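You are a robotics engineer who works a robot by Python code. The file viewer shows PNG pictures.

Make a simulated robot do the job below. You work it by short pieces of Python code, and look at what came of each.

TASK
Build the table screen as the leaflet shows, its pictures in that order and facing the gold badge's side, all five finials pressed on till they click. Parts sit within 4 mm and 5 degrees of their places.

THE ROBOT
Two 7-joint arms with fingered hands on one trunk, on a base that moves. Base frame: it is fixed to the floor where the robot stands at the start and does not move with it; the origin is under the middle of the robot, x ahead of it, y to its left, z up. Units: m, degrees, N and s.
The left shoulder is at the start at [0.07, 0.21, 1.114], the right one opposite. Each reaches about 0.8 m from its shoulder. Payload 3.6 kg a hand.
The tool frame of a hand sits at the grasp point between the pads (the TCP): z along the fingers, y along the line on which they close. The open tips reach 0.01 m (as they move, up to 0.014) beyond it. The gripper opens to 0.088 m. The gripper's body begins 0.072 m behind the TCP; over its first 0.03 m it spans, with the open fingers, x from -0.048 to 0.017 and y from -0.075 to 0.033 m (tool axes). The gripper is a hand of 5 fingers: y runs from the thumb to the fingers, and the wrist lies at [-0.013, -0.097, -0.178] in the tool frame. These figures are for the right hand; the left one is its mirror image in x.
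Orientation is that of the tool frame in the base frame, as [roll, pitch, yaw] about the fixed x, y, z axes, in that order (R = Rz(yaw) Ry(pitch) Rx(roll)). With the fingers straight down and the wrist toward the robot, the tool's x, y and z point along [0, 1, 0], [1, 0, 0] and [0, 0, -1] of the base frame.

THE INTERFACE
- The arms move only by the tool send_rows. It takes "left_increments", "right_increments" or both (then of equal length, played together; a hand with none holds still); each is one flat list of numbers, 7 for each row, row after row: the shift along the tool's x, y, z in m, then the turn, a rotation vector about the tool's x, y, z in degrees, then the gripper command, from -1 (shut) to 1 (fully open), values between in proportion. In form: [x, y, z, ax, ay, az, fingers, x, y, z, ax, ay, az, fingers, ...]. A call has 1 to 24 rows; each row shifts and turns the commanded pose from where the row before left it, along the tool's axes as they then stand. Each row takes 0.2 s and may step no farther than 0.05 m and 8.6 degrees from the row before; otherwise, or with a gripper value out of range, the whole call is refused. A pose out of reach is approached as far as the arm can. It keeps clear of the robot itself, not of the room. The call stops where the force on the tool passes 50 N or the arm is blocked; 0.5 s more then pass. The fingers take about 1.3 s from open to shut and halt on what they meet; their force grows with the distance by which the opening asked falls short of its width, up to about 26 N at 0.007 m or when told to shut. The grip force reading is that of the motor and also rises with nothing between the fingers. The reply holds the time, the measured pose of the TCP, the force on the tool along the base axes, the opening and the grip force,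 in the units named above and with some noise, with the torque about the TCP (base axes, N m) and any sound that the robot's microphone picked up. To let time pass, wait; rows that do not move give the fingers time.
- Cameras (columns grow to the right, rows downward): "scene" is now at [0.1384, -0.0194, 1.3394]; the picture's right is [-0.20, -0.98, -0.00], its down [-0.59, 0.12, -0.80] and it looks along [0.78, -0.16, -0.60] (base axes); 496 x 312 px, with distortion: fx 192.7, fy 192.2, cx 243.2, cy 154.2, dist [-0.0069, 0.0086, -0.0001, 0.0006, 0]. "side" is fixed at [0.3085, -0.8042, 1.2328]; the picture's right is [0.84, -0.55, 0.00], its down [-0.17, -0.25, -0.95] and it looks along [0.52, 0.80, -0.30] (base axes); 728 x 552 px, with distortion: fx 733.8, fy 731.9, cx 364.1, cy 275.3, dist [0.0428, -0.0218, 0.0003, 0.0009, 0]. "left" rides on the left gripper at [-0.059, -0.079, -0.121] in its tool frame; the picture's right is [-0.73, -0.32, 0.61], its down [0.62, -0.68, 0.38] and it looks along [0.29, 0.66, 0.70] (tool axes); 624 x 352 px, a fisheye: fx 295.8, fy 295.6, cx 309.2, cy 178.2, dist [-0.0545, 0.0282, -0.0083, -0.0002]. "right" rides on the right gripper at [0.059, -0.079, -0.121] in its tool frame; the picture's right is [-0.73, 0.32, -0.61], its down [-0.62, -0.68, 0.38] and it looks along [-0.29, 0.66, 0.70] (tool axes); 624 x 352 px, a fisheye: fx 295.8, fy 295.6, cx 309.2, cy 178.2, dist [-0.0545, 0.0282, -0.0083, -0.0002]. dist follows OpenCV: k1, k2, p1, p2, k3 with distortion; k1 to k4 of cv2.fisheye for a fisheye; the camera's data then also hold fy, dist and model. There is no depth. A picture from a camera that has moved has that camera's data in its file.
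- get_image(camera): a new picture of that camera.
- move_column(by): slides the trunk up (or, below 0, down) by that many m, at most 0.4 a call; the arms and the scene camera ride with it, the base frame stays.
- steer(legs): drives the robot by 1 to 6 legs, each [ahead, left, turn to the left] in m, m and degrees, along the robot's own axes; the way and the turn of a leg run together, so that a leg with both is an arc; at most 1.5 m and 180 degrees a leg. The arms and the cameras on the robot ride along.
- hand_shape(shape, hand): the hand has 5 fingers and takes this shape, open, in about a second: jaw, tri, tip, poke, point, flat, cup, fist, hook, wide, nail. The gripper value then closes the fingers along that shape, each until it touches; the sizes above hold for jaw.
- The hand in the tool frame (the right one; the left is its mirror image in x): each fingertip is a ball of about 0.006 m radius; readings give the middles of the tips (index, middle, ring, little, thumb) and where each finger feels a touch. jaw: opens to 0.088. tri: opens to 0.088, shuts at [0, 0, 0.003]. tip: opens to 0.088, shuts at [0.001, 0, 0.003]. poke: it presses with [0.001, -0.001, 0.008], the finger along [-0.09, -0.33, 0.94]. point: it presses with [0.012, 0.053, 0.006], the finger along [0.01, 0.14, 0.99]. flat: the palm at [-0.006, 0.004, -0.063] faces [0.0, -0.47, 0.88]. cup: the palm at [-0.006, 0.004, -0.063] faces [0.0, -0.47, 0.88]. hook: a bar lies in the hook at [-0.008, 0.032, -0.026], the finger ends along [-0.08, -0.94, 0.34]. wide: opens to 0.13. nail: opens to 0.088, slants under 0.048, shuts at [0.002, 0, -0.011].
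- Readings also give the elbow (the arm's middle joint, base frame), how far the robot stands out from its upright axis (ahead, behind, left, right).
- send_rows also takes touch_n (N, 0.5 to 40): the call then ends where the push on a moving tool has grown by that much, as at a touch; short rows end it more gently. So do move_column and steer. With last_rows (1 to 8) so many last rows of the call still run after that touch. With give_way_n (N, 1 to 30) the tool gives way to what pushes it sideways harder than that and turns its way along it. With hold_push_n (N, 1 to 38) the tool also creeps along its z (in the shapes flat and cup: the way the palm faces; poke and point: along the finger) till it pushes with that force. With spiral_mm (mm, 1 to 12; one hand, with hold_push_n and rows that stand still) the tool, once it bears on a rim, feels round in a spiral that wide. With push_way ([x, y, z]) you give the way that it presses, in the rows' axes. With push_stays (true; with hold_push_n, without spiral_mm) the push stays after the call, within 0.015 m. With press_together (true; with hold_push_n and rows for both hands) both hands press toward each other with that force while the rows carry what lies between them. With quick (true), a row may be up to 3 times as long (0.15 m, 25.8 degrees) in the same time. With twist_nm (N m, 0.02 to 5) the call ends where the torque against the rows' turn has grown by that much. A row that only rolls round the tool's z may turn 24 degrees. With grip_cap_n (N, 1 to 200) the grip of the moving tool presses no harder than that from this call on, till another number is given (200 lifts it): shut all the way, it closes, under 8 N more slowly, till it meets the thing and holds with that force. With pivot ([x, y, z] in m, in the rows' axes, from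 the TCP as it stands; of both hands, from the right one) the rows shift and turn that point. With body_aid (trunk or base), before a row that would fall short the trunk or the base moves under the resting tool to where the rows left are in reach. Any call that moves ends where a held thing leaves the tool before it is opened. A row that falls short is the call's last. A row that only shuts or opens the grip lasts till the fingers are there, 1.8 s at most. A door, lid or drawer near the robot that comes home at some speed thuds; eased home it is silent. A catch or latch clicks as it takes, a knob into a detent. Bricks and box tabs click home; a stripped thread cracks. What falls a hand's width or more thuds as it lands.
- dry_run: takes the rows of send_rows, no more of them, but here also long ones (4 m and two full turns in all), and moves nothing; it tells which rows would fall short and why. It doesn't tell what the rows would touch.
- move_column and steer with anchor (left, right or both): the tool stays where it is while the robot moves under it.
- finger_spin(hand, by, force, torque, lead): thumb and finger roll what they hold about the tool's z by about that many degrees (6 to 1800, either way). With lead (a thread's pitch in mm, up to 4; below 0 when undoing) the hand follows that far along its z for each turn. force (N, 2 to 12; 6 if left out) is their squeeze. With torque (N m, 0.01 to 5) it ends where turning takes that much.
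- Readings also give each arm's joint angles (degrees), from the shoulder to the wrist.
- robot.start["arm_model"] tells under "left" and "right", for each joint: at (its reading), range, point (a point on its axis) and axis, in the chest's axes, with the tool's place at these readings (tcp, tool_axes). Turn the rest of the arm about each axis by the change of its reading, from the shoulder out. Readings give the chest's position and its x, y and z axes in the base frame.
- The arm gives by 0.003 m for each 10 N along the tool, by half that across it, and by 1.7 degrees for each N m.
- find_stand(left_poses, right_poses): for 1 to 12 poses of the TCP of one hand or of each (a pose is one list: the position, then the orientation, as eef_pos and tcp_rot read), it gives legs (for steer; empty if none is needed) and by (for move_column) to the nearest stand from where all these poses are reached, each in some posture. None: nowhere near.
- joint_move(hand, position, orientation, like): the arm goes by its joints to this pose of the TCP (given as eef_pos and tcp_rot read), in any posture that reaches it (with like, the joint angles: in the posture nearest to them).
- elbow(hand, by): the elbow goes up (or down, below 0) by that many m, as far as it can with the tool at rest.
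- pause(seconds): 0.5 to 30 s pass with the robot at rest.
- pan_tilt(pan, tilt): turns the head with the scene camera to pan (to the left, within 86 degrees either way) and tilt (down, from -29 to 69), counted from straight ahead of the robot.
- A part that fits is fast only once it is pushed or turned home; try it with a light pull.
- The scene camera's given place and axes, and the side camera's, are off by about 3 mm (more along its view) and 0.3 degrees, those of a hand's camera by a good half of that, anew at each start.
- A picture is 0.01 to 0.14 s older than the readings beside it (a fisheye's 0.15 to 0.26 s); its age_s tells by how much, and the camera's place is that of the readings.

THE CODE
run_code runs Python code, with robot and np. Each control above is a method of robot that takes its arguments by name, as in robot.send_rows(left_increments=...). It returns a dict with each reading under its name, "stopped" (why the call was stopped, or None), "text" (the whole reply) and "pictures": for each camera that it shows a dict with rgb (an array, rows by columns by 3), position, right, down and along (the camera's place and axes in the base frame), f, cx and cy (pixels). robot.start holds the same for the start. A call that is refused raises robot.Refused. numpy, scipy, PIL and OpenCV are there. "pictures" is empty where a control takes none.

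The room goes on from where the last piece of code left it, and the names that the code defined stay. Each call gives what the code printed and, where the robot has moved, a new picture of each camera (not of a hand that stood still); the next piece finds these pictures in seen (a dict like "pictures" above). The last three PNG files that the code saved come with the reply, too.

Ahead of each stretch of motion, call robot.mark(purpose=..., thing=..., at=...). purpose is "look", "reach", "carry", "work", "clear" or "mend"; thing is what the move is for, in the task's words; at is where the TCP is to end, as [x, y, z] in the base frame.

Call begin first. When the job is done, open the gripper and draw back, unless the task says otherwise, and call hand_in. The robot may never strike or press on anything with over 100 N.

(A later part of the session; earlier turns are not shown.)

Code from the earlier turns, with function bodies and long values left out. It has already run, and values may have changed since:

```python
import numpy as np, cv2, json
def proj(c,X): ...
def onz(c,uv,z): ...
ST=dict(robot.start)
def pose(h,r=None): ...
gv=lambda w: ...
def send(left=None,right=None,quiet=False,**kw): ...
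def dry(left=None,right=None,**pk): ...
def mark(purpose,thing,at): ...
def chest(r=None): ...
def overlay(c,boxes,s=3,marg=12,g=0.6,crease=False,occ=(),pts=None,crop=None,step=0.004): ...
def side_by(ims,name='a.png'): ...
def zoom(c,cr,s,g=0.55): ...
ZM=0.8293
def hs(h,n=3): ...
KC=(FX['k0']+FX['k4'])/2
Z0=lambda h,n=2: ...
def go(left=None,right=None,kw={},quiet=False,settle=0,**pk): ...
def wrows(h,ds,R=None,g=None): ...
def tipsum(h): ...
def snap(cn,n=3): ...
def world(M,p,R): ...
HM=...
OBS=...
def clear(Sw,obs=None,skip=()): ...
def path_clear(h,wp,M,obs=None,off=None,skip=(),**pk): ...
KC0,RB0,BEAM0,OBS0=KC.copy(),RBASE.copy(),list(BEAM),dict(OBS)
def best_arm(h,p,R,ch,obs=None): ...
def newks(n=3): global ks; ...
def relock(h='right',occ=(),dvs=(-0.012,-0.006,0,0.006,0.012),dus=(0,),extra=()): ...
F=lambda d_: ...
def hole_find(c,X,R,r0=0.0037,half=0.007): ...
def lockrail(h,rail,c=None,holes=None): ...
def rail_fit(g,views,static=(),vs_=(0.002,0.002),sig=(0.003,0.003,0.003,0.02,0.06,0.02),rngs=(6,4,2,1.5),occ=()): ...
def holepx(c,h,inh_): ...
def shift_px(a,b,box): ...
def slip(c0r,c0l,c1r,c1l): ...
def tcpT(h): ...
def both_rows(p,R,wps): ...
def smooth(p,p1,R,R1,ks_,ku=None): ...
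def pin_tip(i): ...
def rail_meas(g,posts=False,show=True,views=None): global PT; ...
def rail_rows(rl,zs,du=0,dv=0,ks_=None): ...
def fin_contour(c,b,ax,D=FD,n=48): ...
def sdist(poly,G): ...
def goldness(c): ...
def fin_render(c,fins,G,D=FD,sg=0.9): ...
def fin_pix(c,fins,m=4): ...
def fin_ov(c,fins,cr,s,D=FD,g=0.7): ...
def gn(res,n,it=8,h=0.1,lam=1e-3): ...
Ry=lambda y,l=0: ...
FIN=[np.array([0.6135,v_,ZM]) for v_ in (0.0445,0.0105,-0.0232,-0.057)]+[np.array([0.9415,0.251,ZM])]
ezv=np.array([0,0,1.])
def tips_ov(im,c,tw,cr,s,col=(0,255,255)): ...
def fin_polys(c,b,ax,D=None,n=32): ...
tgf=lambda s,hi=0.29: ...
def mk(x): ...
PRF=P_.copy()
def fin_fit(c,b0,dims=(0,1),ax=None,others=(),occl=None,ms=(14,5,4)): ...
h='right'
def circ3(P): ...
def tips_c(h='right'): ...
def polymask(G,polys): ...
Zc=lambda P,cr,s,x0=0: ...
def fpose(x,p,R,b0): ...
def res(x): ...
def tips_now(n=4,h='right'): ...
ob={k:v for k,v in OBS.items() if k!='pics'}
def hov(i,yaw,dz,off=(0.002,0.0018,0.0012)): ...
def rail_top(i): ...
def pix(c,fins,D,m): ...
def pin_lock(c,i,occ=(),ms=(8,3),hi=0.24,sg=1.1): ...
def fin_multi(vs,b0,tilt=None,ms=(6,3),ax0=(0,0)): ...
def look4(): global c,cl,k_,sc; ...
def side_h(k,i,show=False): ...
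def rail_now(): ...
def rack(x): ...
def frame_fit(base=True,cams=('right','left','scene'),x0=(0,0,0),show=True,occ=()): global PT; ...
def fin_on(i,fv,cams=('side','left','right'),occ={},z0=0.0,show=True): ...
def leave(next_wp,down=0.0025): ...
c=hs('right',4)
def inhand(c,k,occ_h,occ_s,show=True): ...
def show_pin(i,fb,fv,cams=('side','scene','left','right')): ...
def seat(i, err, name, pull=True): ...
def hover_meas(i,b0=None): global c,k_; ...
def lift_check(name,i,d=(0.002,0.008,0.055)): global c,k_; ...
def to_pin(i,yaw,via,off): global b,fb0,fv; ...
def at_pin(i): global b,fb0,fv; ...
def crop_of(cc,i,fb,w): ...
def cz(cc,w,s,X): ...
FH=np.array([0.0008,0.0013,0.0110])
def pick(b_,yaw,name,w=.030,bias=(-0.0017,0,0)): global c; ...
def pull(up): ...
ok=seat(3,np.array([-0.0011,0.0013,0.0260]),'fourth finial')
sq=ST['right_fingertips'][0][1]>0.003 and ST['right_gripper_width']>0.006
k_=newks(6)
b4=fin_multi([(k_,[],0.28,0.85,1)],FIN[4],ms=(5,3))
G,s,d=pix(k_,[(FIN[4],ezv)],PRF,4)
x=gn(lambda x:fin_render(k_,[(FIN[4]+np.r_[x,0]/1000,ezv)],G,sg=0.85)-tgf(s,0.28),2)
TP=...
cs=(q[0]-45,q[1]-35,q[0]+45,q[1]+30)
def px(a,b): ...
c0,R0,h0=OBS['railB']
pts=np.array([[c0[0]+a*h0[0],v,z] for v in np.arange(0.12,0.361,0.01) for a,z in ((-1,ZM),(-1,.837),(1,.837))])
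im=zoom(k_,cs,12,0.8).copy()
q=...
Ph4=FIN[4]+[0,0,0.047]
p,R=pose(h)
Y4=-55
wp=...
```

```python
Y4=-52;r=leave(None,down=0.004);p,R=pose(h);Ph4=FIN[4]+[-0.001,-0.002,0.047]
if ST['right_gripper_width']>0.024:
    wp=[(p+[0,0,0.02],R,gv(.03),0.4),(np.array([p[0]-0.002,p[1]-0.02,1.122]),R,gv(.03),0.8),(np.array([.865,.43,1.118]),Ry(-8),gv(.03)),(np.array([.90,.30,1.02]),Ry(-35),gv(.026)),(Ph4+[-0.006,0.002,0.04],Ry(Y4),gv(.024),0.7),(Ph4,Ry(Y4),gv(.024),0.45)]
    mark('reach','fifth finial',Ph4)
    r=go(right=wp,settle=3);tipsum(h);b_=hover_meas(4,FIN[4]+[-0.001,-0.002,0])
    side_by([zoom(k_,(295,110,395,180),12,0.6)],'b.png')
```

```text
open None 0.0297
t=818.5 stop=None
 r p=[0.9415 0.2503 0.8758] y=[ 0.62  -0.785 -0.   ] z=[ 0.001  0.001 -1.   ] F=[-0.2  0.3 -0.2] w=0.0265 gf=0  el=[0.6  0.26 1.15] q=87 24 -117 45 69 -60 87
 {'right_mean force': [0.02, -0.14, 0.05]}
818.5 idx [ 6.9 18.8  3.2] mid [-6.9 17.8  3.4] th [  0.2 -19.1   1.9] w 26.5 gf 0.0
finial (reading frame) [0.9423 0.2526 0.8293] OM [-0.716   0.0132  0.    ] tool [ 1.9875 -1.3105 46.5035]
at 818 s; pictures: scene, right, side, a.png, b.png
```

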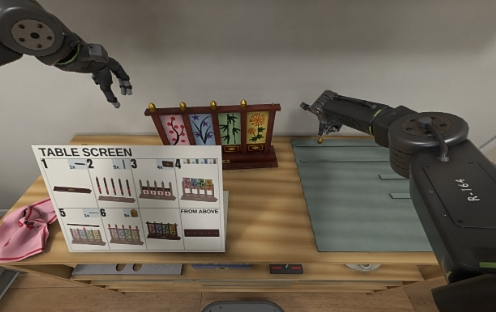

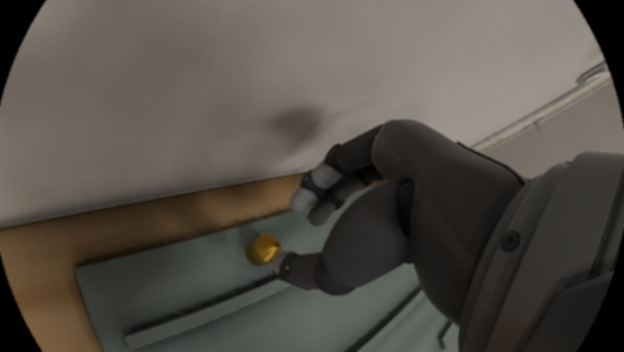

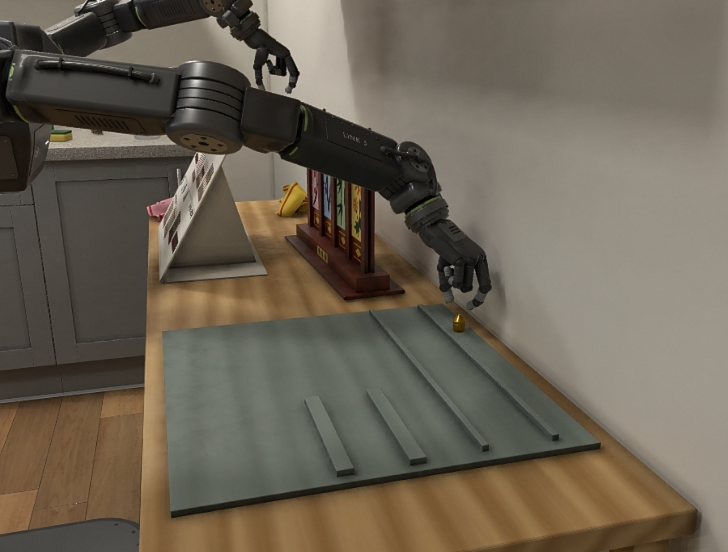

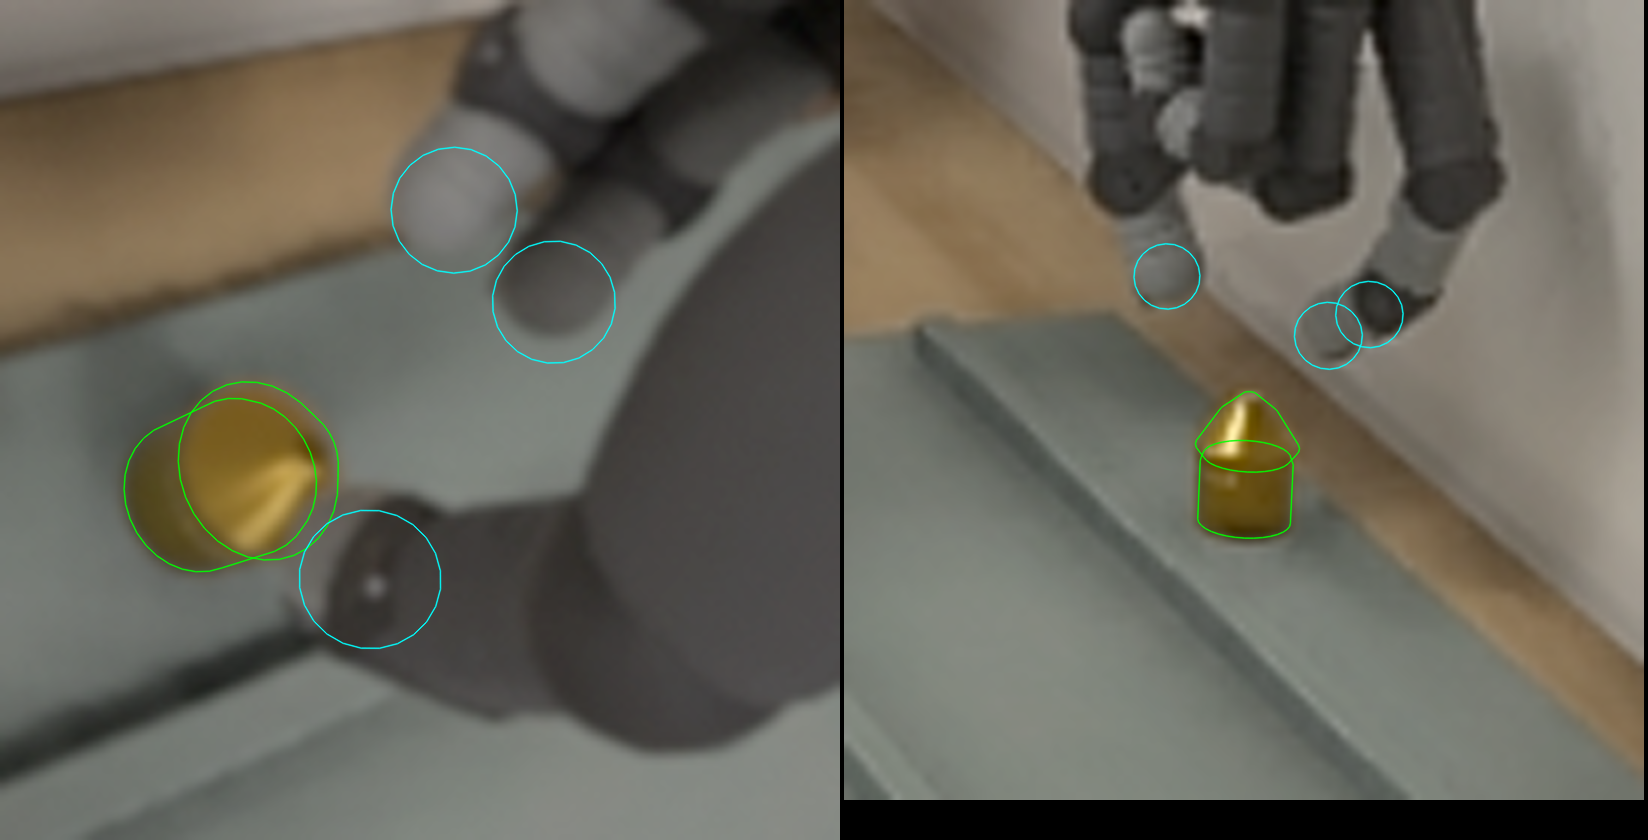

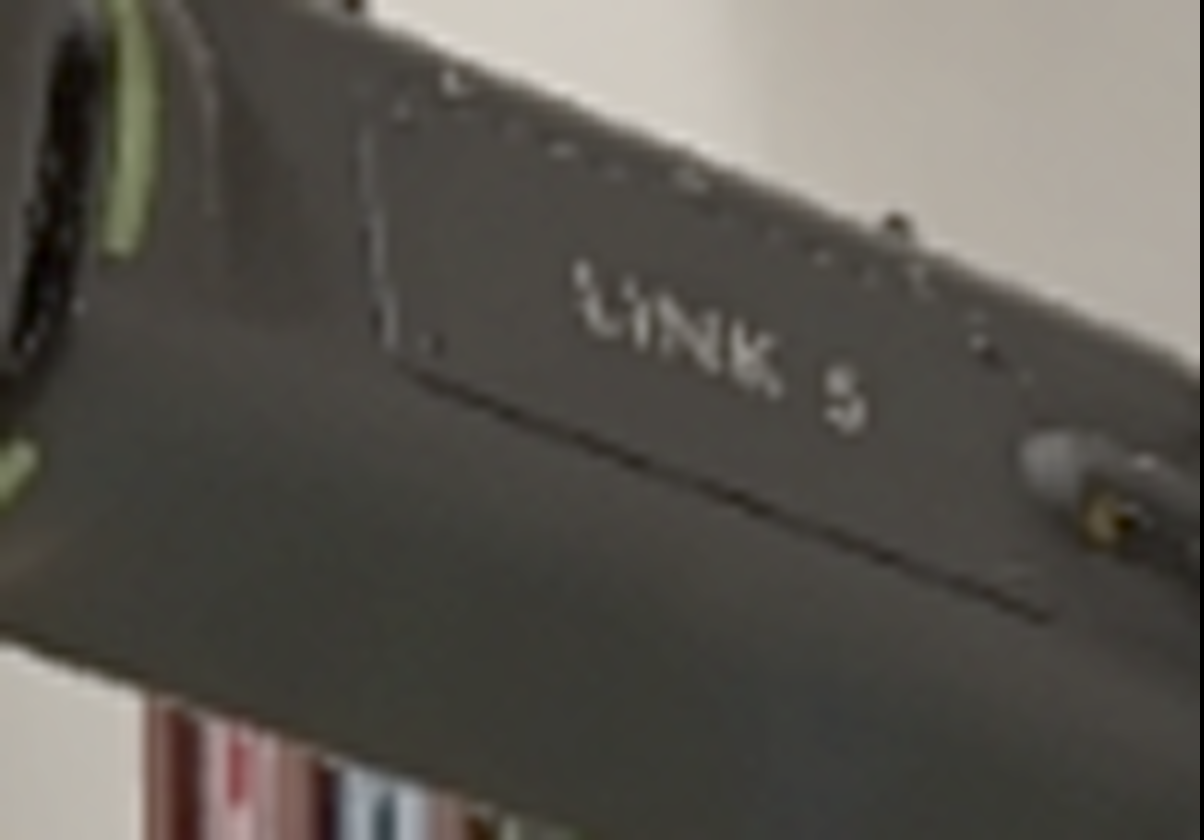

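```python
b_=fin_fit(c,np.r_[b_[:2],0.8284],ms=(5,4));print(b_)
def pick4(b_,yaw,name,w=.024):
    global c
    p,R=pose(h);Rg=Ry(yaw);Pg=b_-Rg@FH;mark('reach',name,Pg)
    r=go(right=[(np.r_[Pg[:2],p[2]-0.010],Rg,gv(w),0.25),(Pg+[0,0,0.001],Rg,gv(w),0.2)],kw=dict(touch_n=2.0),settle=3)
    c=hs('right',3);p,R=pose(h);b2=fin_fit(c,np.r_[(Pg+Rg@FH)[:2],b_[2]],ms=(7,4));e=R.T@(b2-p)-FH;e[2]-=0.0005;print('tool',(R.T@(b2-p)*1000).round(1),'move',(e*1000).round(1))
    side_by([fin_ov(c,[(b2,ezv)],(245,175,365,315),6)],'b.png')
    if r['stopped'] or abs(e).max()>0.0035:return False
    r=send(right=[[*e,0,0,0,gv(w-.004)],[0,0,0,0,0,0,-1]],grip_cap_n=8,quiet=True)
    if r['stopped'] or ST['right_finger_force']<3:r=send(right=[[0,0,0,0,0,0,-1]]*2,quiet=True)
    tipsum(h);print(tips_c()*1000,pose(h)[0]);return ST['right_finger_force']>3 and ST['right_gripper_width']>0.007
ok=pick4(b_,Y4,'fifth finial')
if ok:
    lift_check('fifth finial',4,d=(-0.008,0.002,0.055));p,R=pose(h);q=proj(k_,p).astype(int);cs=(q[0]-40,q[1]-35,q[0]+40,q[1]+35)
    side_by([zoom(c,(245,175,365,315),6,0.6),zoom(k_,cs,11,0.6)])
```

```text
[0.9424 0.2521 0.8284]
t=821.0 stop=None
 r p=[0.9391 0.253  0.8392] y=[ 0.613 -0.79  -0.002] z=[-0.001  0.001 -1.   ] F=[ 0.2 -0.   0. ] w=0.0265 gf=0  el=[0.6  0.28 1.13] q=82 21 -116 38 68 -58 87
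 {'right_mean force': [0.09, 0.02, -0.07]}
tool [ 0.4  2.2 10.8] move [-0.4  0.9 -0.7]
822.5 idx [7.9 9.5 3. ] mid [-6.5 11.7  3.1] th [ -0.2 -13.    2.6] w 14.1 gf 3.6
[-0.9242 -0.0313  2.9    12.9889] [0.9415 0.2526 0.8403]
t=823.8 stop=None
 r p=[0.9324 0.2529 0.8957] y=[ 0.613 -0.79   0.   ] z=[ 0. -0. -1.] F=[ 0.  -0.4  0.4] w=0.0121 gf=6 xx--x el=[0.59 0.25 1.17] q=91 27 -118 52 68 -63 91
 {'right_mean force': [-0.39, 0.09, -0.47]}
823.8 idx [7.5 6.7 3. ] mid [-7.9 11.4  3. ] th [ -0.2 -13.    2.6] w 12.1 gf 6.0
[-3.1162 -0.5053  2.8667 12.8305]
at 824 s; pictures: scene, right, side, b.png, a.png
```

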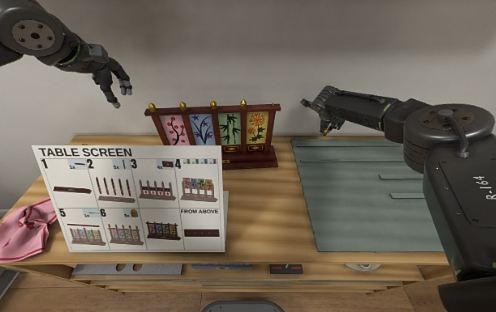

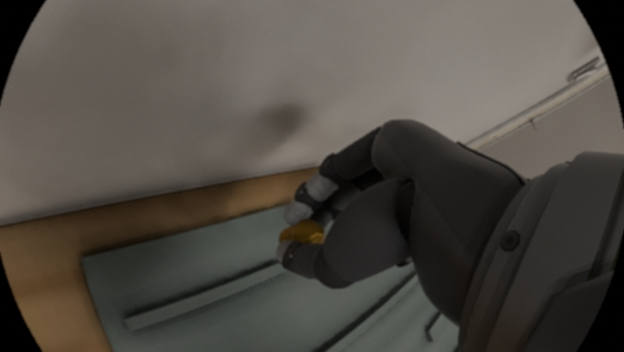

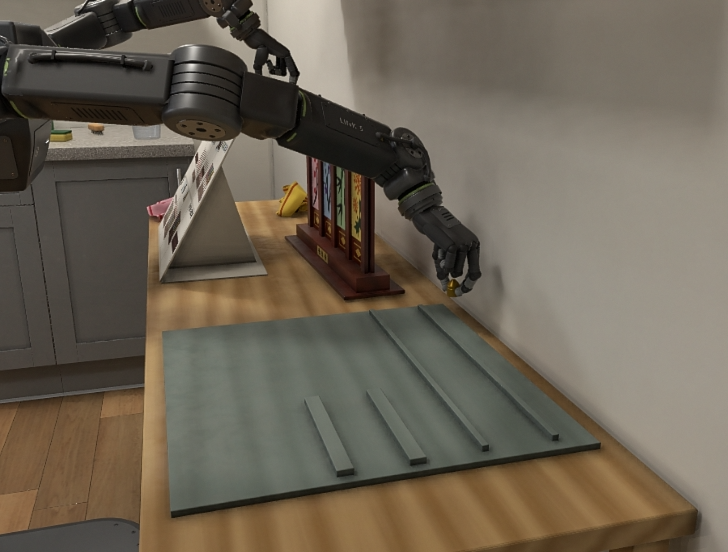

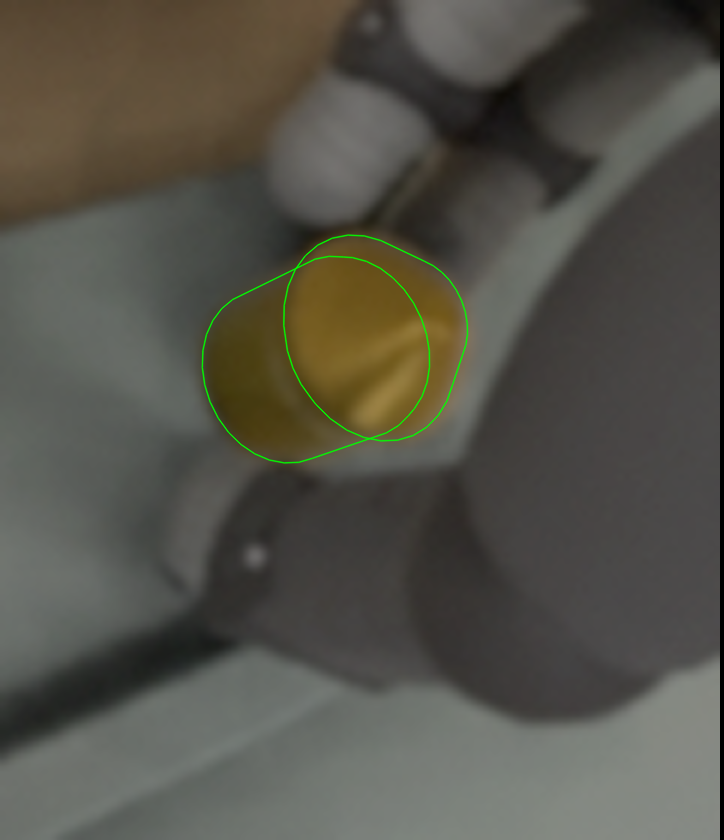

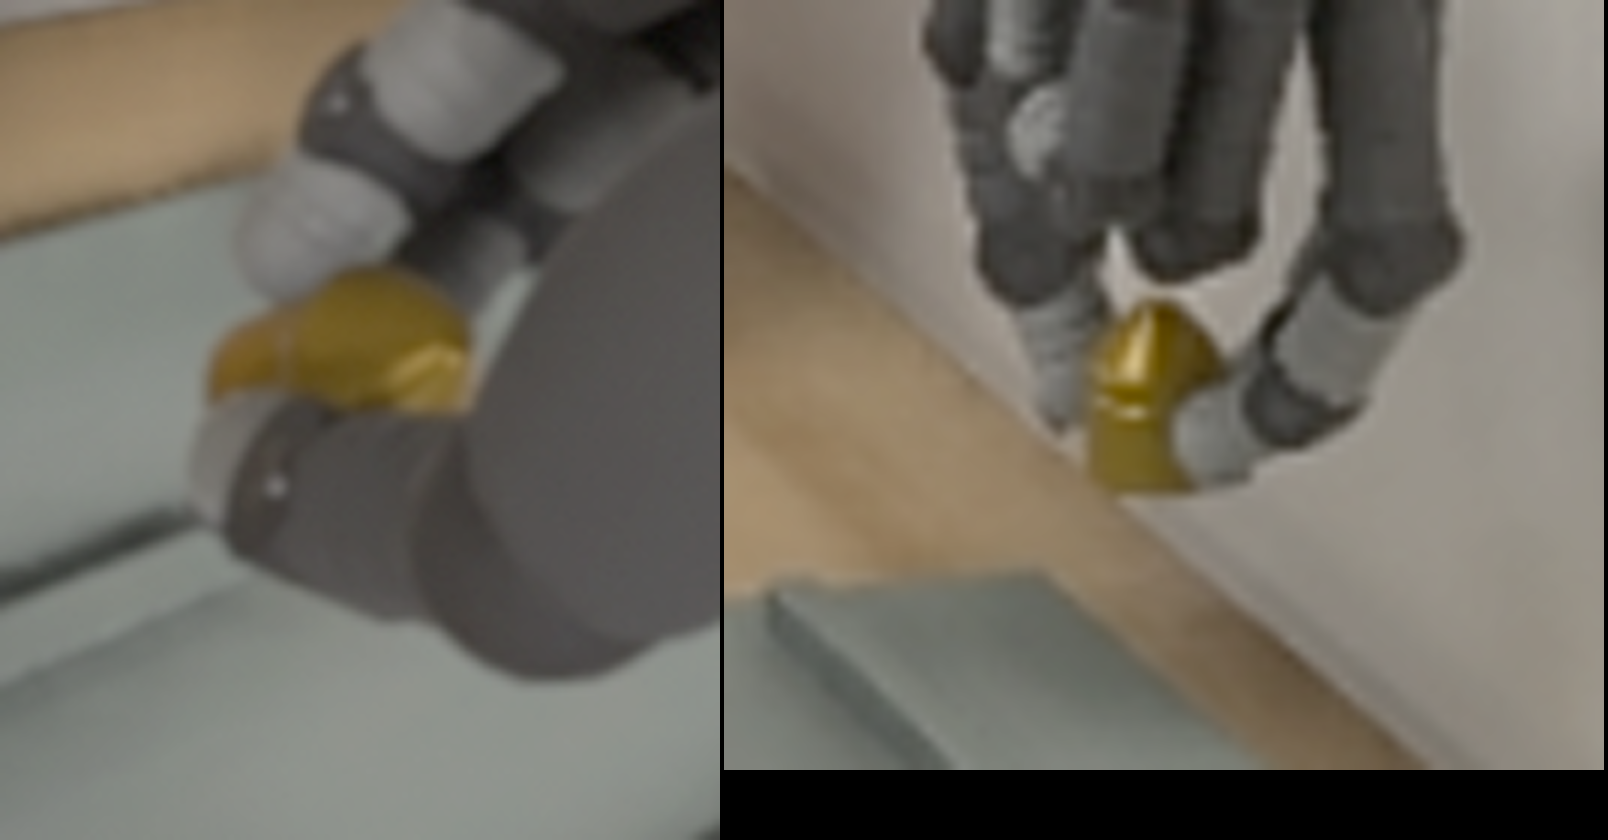

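```python
def inhand2(c,z=0.0115):
    p,R=pose(h);oc=[Zc([(150,410),(215,398),(270,385),(330,400),(440,405),(470,400),(480,330),(560,200),(720,200),(720,840),(150,840)],(245,175),6)]
    b=fin_fit(c,p+R@np.r_[tips_c()[:2]+[0.0012,0.001],z],occl=lambda G:~polymask(G,oc),ms=(6,4));f=R.T@(b-p);print('in hand',(f*1000).round(1));return f
FT=inhand2(c);YP=4
P0,R0_=hov(4,YP,0.012,[0.002,0.0035,0.0003])
via=[(np.array([.905,.28,1.02]),Ry(-36),-1),(np.array([.875,.38,1.112]),Ry(-12),-1)]
path_clear('right',via+[(P0+[-0.002,-0.008,0.022],R0_,-1),(P0,R0_,-1,0.4)],HM['tri'],skip=('pics',))
to_pin(4,YP,via,[0.002,0.0035,0.0003])
c=hs('right',4);FT=inhand2(c);at_pin(4)
```

```text
in hand [-2.2  0.2 11.5]
11 rows 35wall/m20 36wall/m20 44wall/m19 51wall/m19 59wall/m19 68wall/m19 72shelf/m20 50shelf/m22 49shelf/m23 51pin4/m25 38pin4/m26 34pin4/m26
11 rows 35wall/m20 36wall/m20 44wall/m19 51wall/m19 59wall/m19 68wall/m19 73shelf/m20 51shelf/m22 49shelf/m23 51pin4/m25 38pin4/m26 34pin4/m26
t=826.9 stop=None
 r p=[0.8661 0.4867 1.0923] y=[ 0.997  0.073 -0.005] z=[-0.005 -0.    -1.   ] F=[ 0.3  0.1 -0.2] w=0.0114 gf=6 xx--x el=[0.57 0.25 1.28] q=113 27 -107 86 80 -63 58
 {'right_mean force': [0.03, 0.15, -0.63]}
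826.9 idx [7.5 6.7 3. ] mid [-7.  10.1  2.7] th [ -0.2 -13.    2.6] w 11.4 gf 6.3
[-1.9454 -0.9629  2.7667 12.1629]
in hand [-2.3  0.4 11.5]
[(1158, 0.2), (611, 0.21), (812, 0.21), (833, 0.21)] lean u0,u4,v [-0.3 -0.4  0.4] base [0. 0.] -0.00 sd [0.2 0.2 0.2 0.  0.  0.1]
 OFF right [1.4 4.4 0.1]
 OFF left [4.  2.1 0.3]
bottom - pin [-1.   3.2 24.1]
at 827 s; pictures: scene, right, side, a.png, b.png
```

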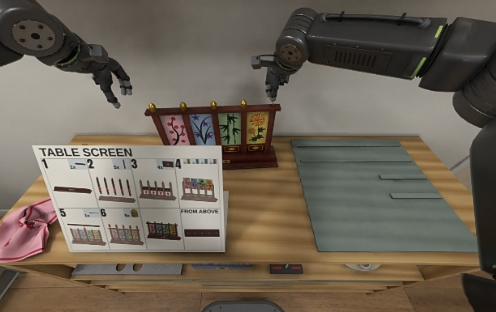

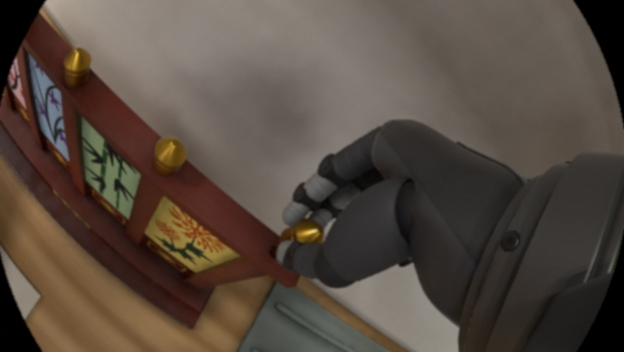

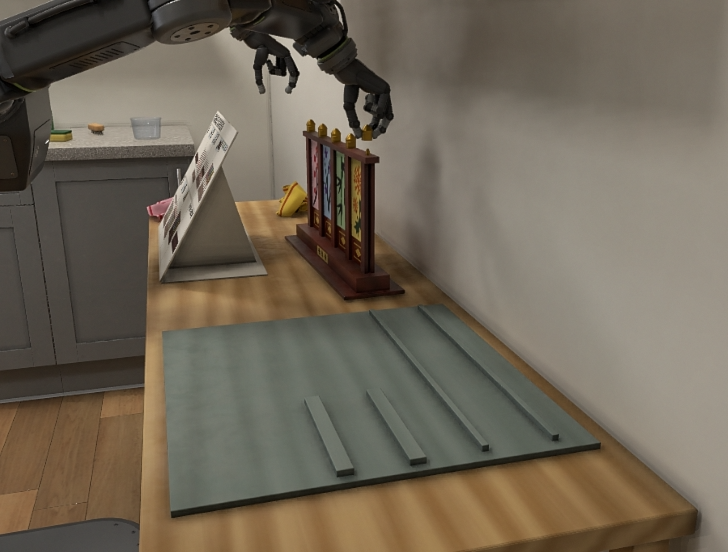

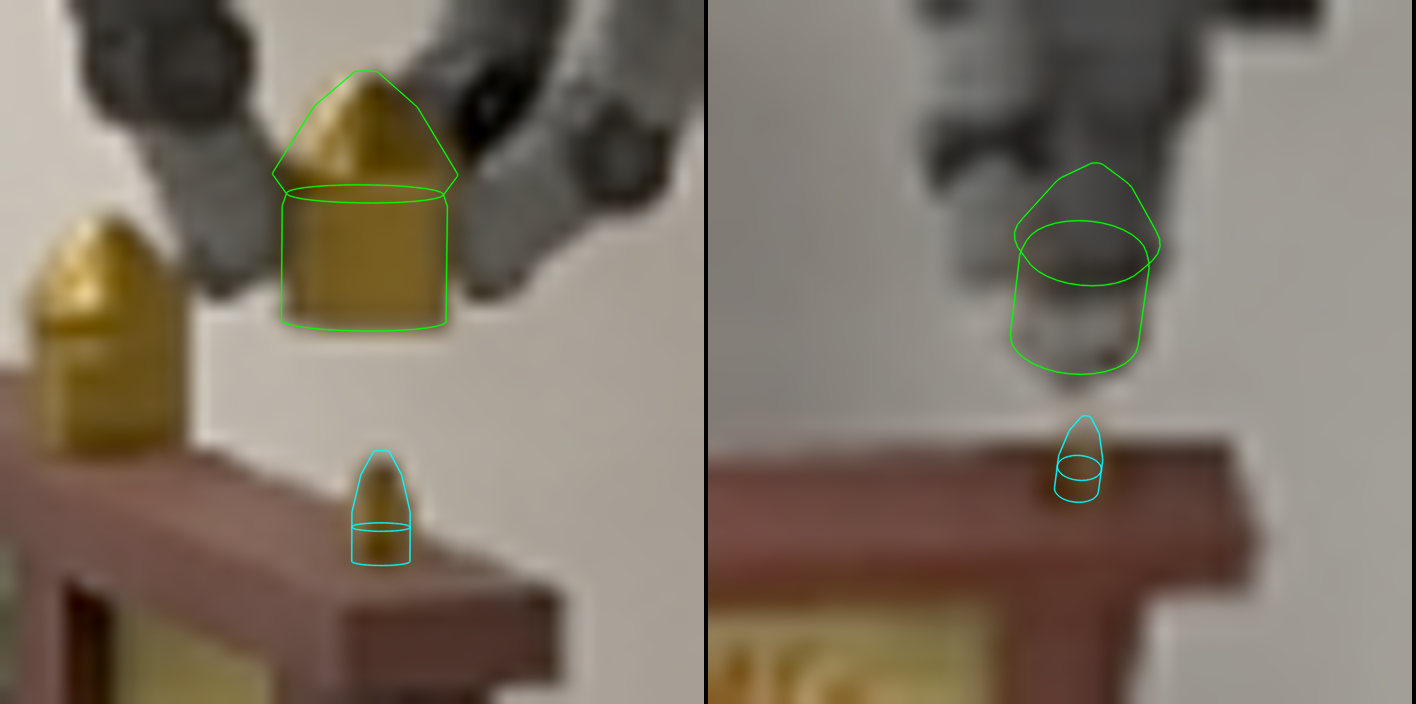

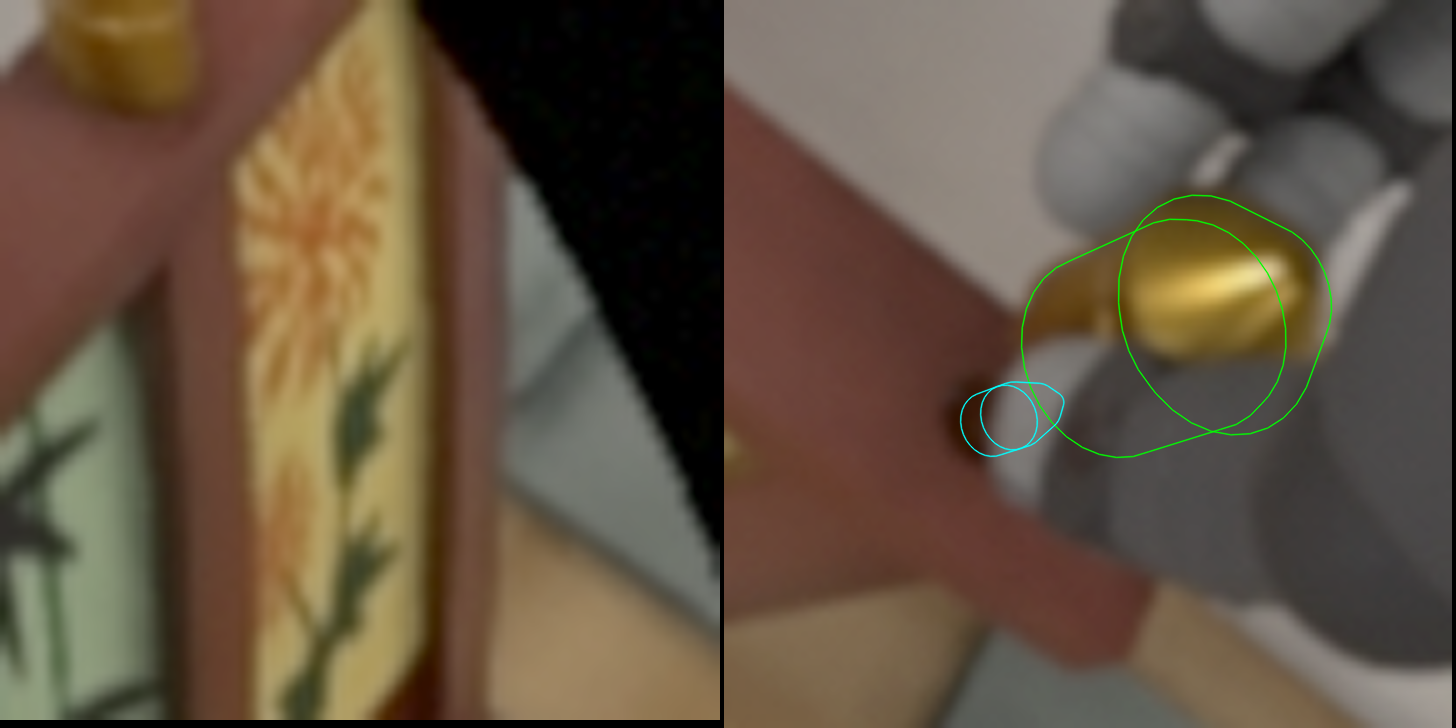

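```python
ok=seat(4,np.array([-0.0008,0.0029,0.0243]),'fifth finial');print(ok,tips_c()*1000)
sq=ST['right_fingertips'][0][1]>0.003 and ST['right_gripper_width']>0.006
if ok and not seat.stopped and sq:hd=pull(seat.low)
else:look4()
```

```text
t=829.8 stop=stopped in row 11 (right hand): the force on the tool changed by as much as was asked; the commanded pose now lies on the row's line, as far along as the tool got
 r p=[0.8674 0.4834 1.0689] y=[ 0.997  0.071 -0.005] z=[-0.005 -0.002 -1.   ] F=[ 0.2 -0.2 -0.2] w=0.0115 gf=6 xx--x el=[0.58 0.24 1.28] q=110 28 -108 87 77 -62 60
 {'heard': 'snap', 'stopped in row 11 (right hand)': "the force on the tool changed by as much as was asked; the commanded pose now lies on the row's line, as far along as the tool got"}
above seat 0.9 [ 0.2 -0.2 -0.2] snap
press 0 above seat -2.1 [-0.4  0.5 10.9] None None
831.4 idx [6.7 5.9 2.7] mid [-7.3 11.3  1.6] th [ -0.2 -13.    2.6] w 11.9 gf 9.0
commanded below measured 4.2
True [-3.9698 -0.9142  2.3    12.6601]
eased, Fz 1.2 None
t=834.3 stop=None
 r p=[0.8687 0.483  1.0683] y=[ 0.997  0.071 -0.005] z=[-0.005 -0.    -1.   ] F=[-0.2  0.2 -3.1] w=0.0108 gf=9 xx--x el=[0.58 0.24 1.27] q=110 28 -108 87 77 -62 60
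 {'right_mean force': [0.62, 0.49, -1.61]}
834.3 idx [7.5 6.9 3. ] mid [-7.1 10.7  3.7] th [ -1.  -12.9   2.3] w 10.8 gf 9.2
rise 2.4 None
at 834 s; pictures: scene, right, side, a.png
```

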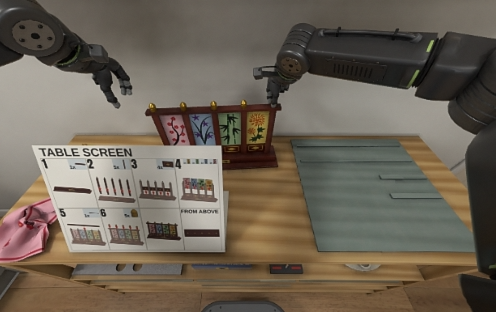

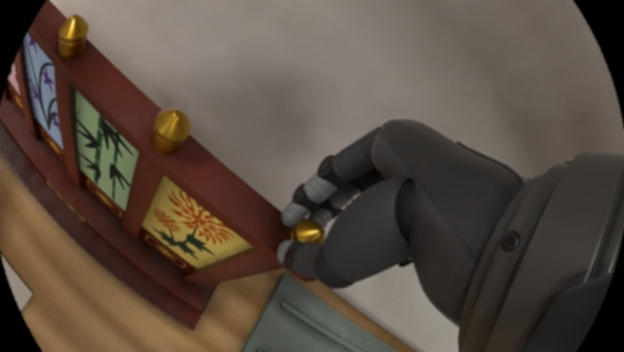

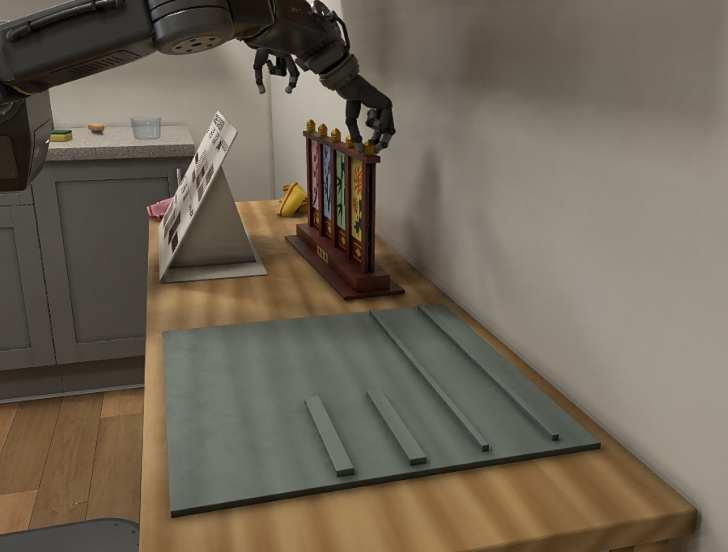

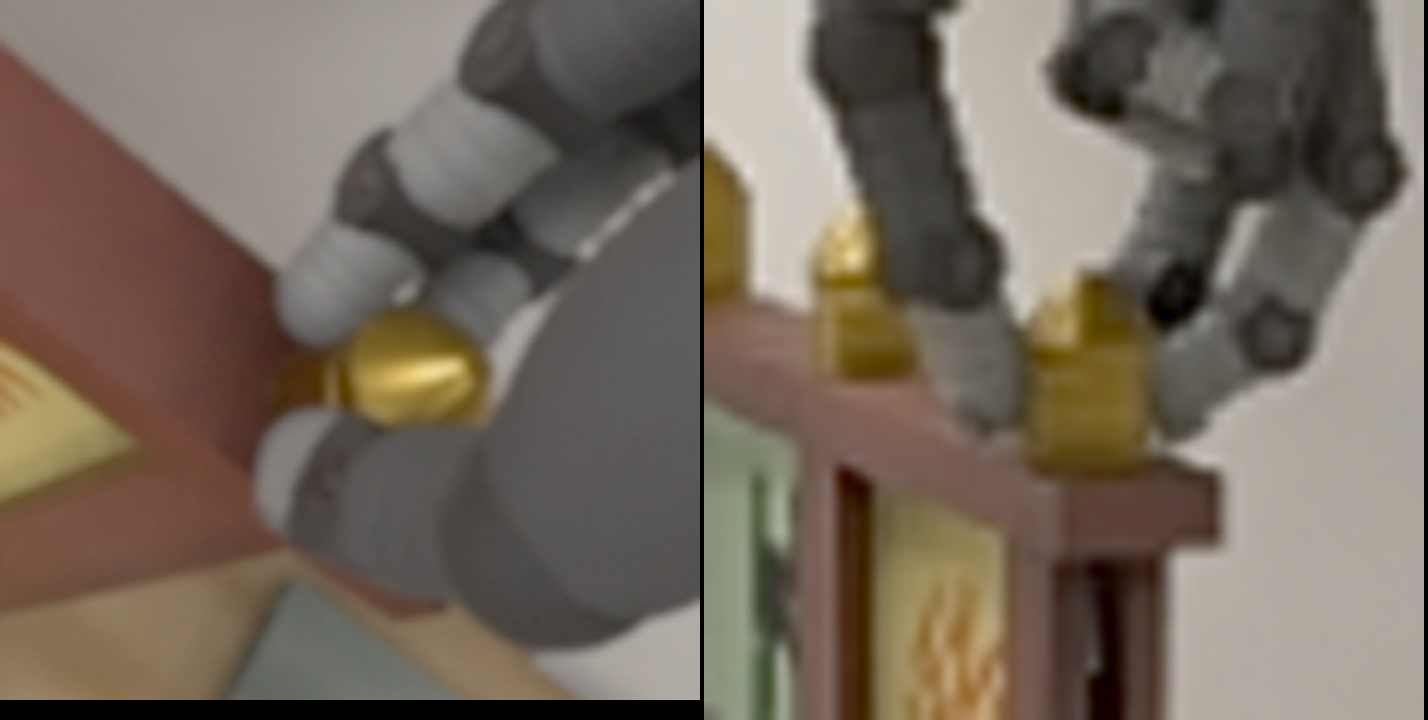

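```python
r=leave(None,down=0.0032);p,R=pose(h)
if ST['right_gripper_width']>0.024:
    wr=[(p+[0,0,0.022],R,gv(.03),0.4),(np.array([p[0]-0.008,p[1]-0.006,1.122]),R,gv(.035),0.8),(np.array([.70,.42,1.13]),Ry(10),gv(.06))]
    path_clear('right',wr,HM['tri'],skip=('pics',));dry(right=wr)
    mark('clear','table screen',wr[-1][0])
    r=go(right=wr,settle=3)
```

```text
open None 0.0307
8 rows 16pin4/m26 18pin4/m26 29pin4/m27 49shelf/m25 47shelf/m25 70shelf/m23 100shelf/m22 131shelf/m20 139shelf/m18
8 rows: every row is in reach
right fingertips at the last pose, as now bent (base frame): [[0.817, 0.198, 1.127], [0.814, 0.183, 1.127], [0.786, 0.172, 1.178], [0.784, 0.164, 1.183], [0.774, 0.195, 1.128]]
t=838.5 stop=None
 r p=[0.7014 0.4215 1.1305] y=[0.986 0.168 0.007] z=[ 0.007  0.001 -1.   ] F=[-0.4  0.7  0.3] w=0.0578 gf=0  el=[0.47 0.13 1.3 ] q=128 54 -108 126 83 -71 64
 {'right_mean force': [-0.37, -0.19, -0.12]}
at 839 s; pictures: scene, right, side
```

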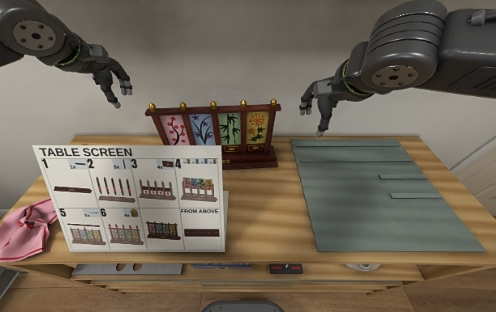

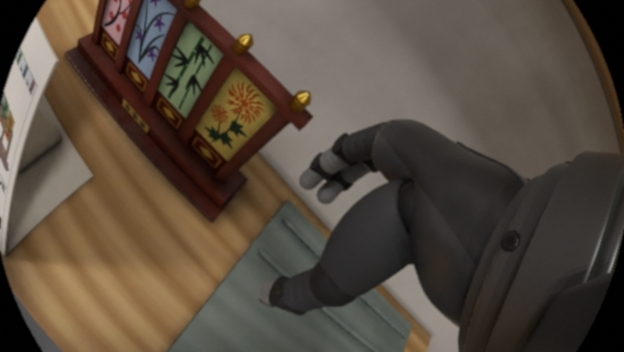

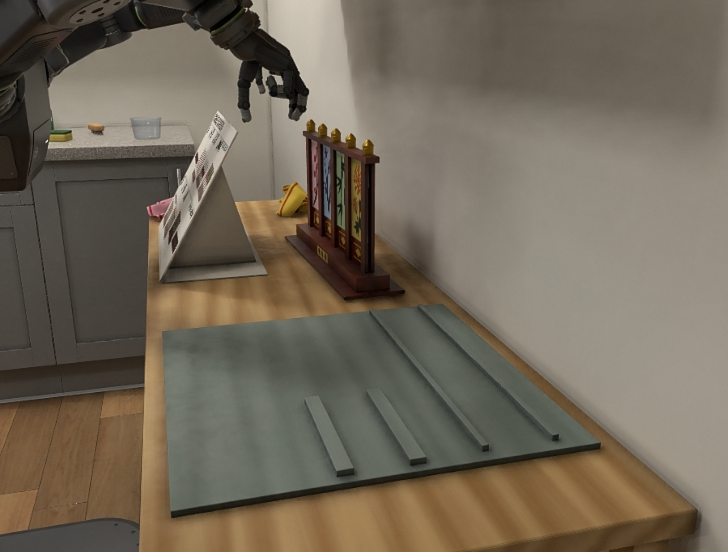

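```python
k=relock('right');b=frame_fit(base=True,x0=frame_fit.x[:3],show=False);fv=frame_fit.views
print('base shift from start mm',((KC-KC0)*1000).round(1),np.linalg.norm(KC-KC0))
for i in range(5):
    V=[(fv['side'],[],.27,.8,1)]+([(fv['left'],[],.29,1.25,1)] if i<3 else [(fv['right'],[],.29,1.25,1)])
    fb=fin_multi(V,rail_top(i),ms=(3,2));print(i,((fb[0]-rail_top(i))*1000).round(1))
side_by([zoom(fv['side'],(275,105,415,305),5,0.6),overlay(fv['side'],b,s=5,step=0.01,crop=(275,105,415,305))],'a.png')
side_by([zoom(fv['left'],(335,0,624,290),3,0.55),zoom(fv['right'],(50,0,330,230),3.5,0.55)],'b.png')
sc=snap('scene',8);side_by([zoom(sc,(25,90,295,260),6,0.7)],'c.png')
```

```text
right lock 793 [(1369, 0.28)] [2.6 5.  2.7]
[(1146, 0.18), (758, 0.28), (810, 0.22), (836, 0.25)] lean u0,u4,v [-0.3 -0.6 -0.5] base [0.1 0.4] 0.06 sd [0.2 0.2 0.2 0.1 0.4 0.5]
 OFF right [ 2.5  3.5 -1.1]
 OFF left [ 3.3  0.5 -0.1]
base shift from start mm [-1.2 40.6  0. ] 0.04064361824310329
x [ 0.22  0.6  -1.94] cost 70
0 [ 0.2  0.6 -1.9]
x [-0.36 -0.09 -1.32] cost 77
1 [-0.4 -0.1 -1.3]
x [-0.27 -0.47 -1.4 ] cost 68
2 [-0.3 -0.5 -1.4]
x [-0.29  0.95 -0.68] cost 84
3 [-0.3  1.  -0.7]
x [-0.02 -0.52 -0.72] cost 86
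4 [-0.  -0.5 -0.7]
at 839 s; pictures: a.png, b.png, c.png
```

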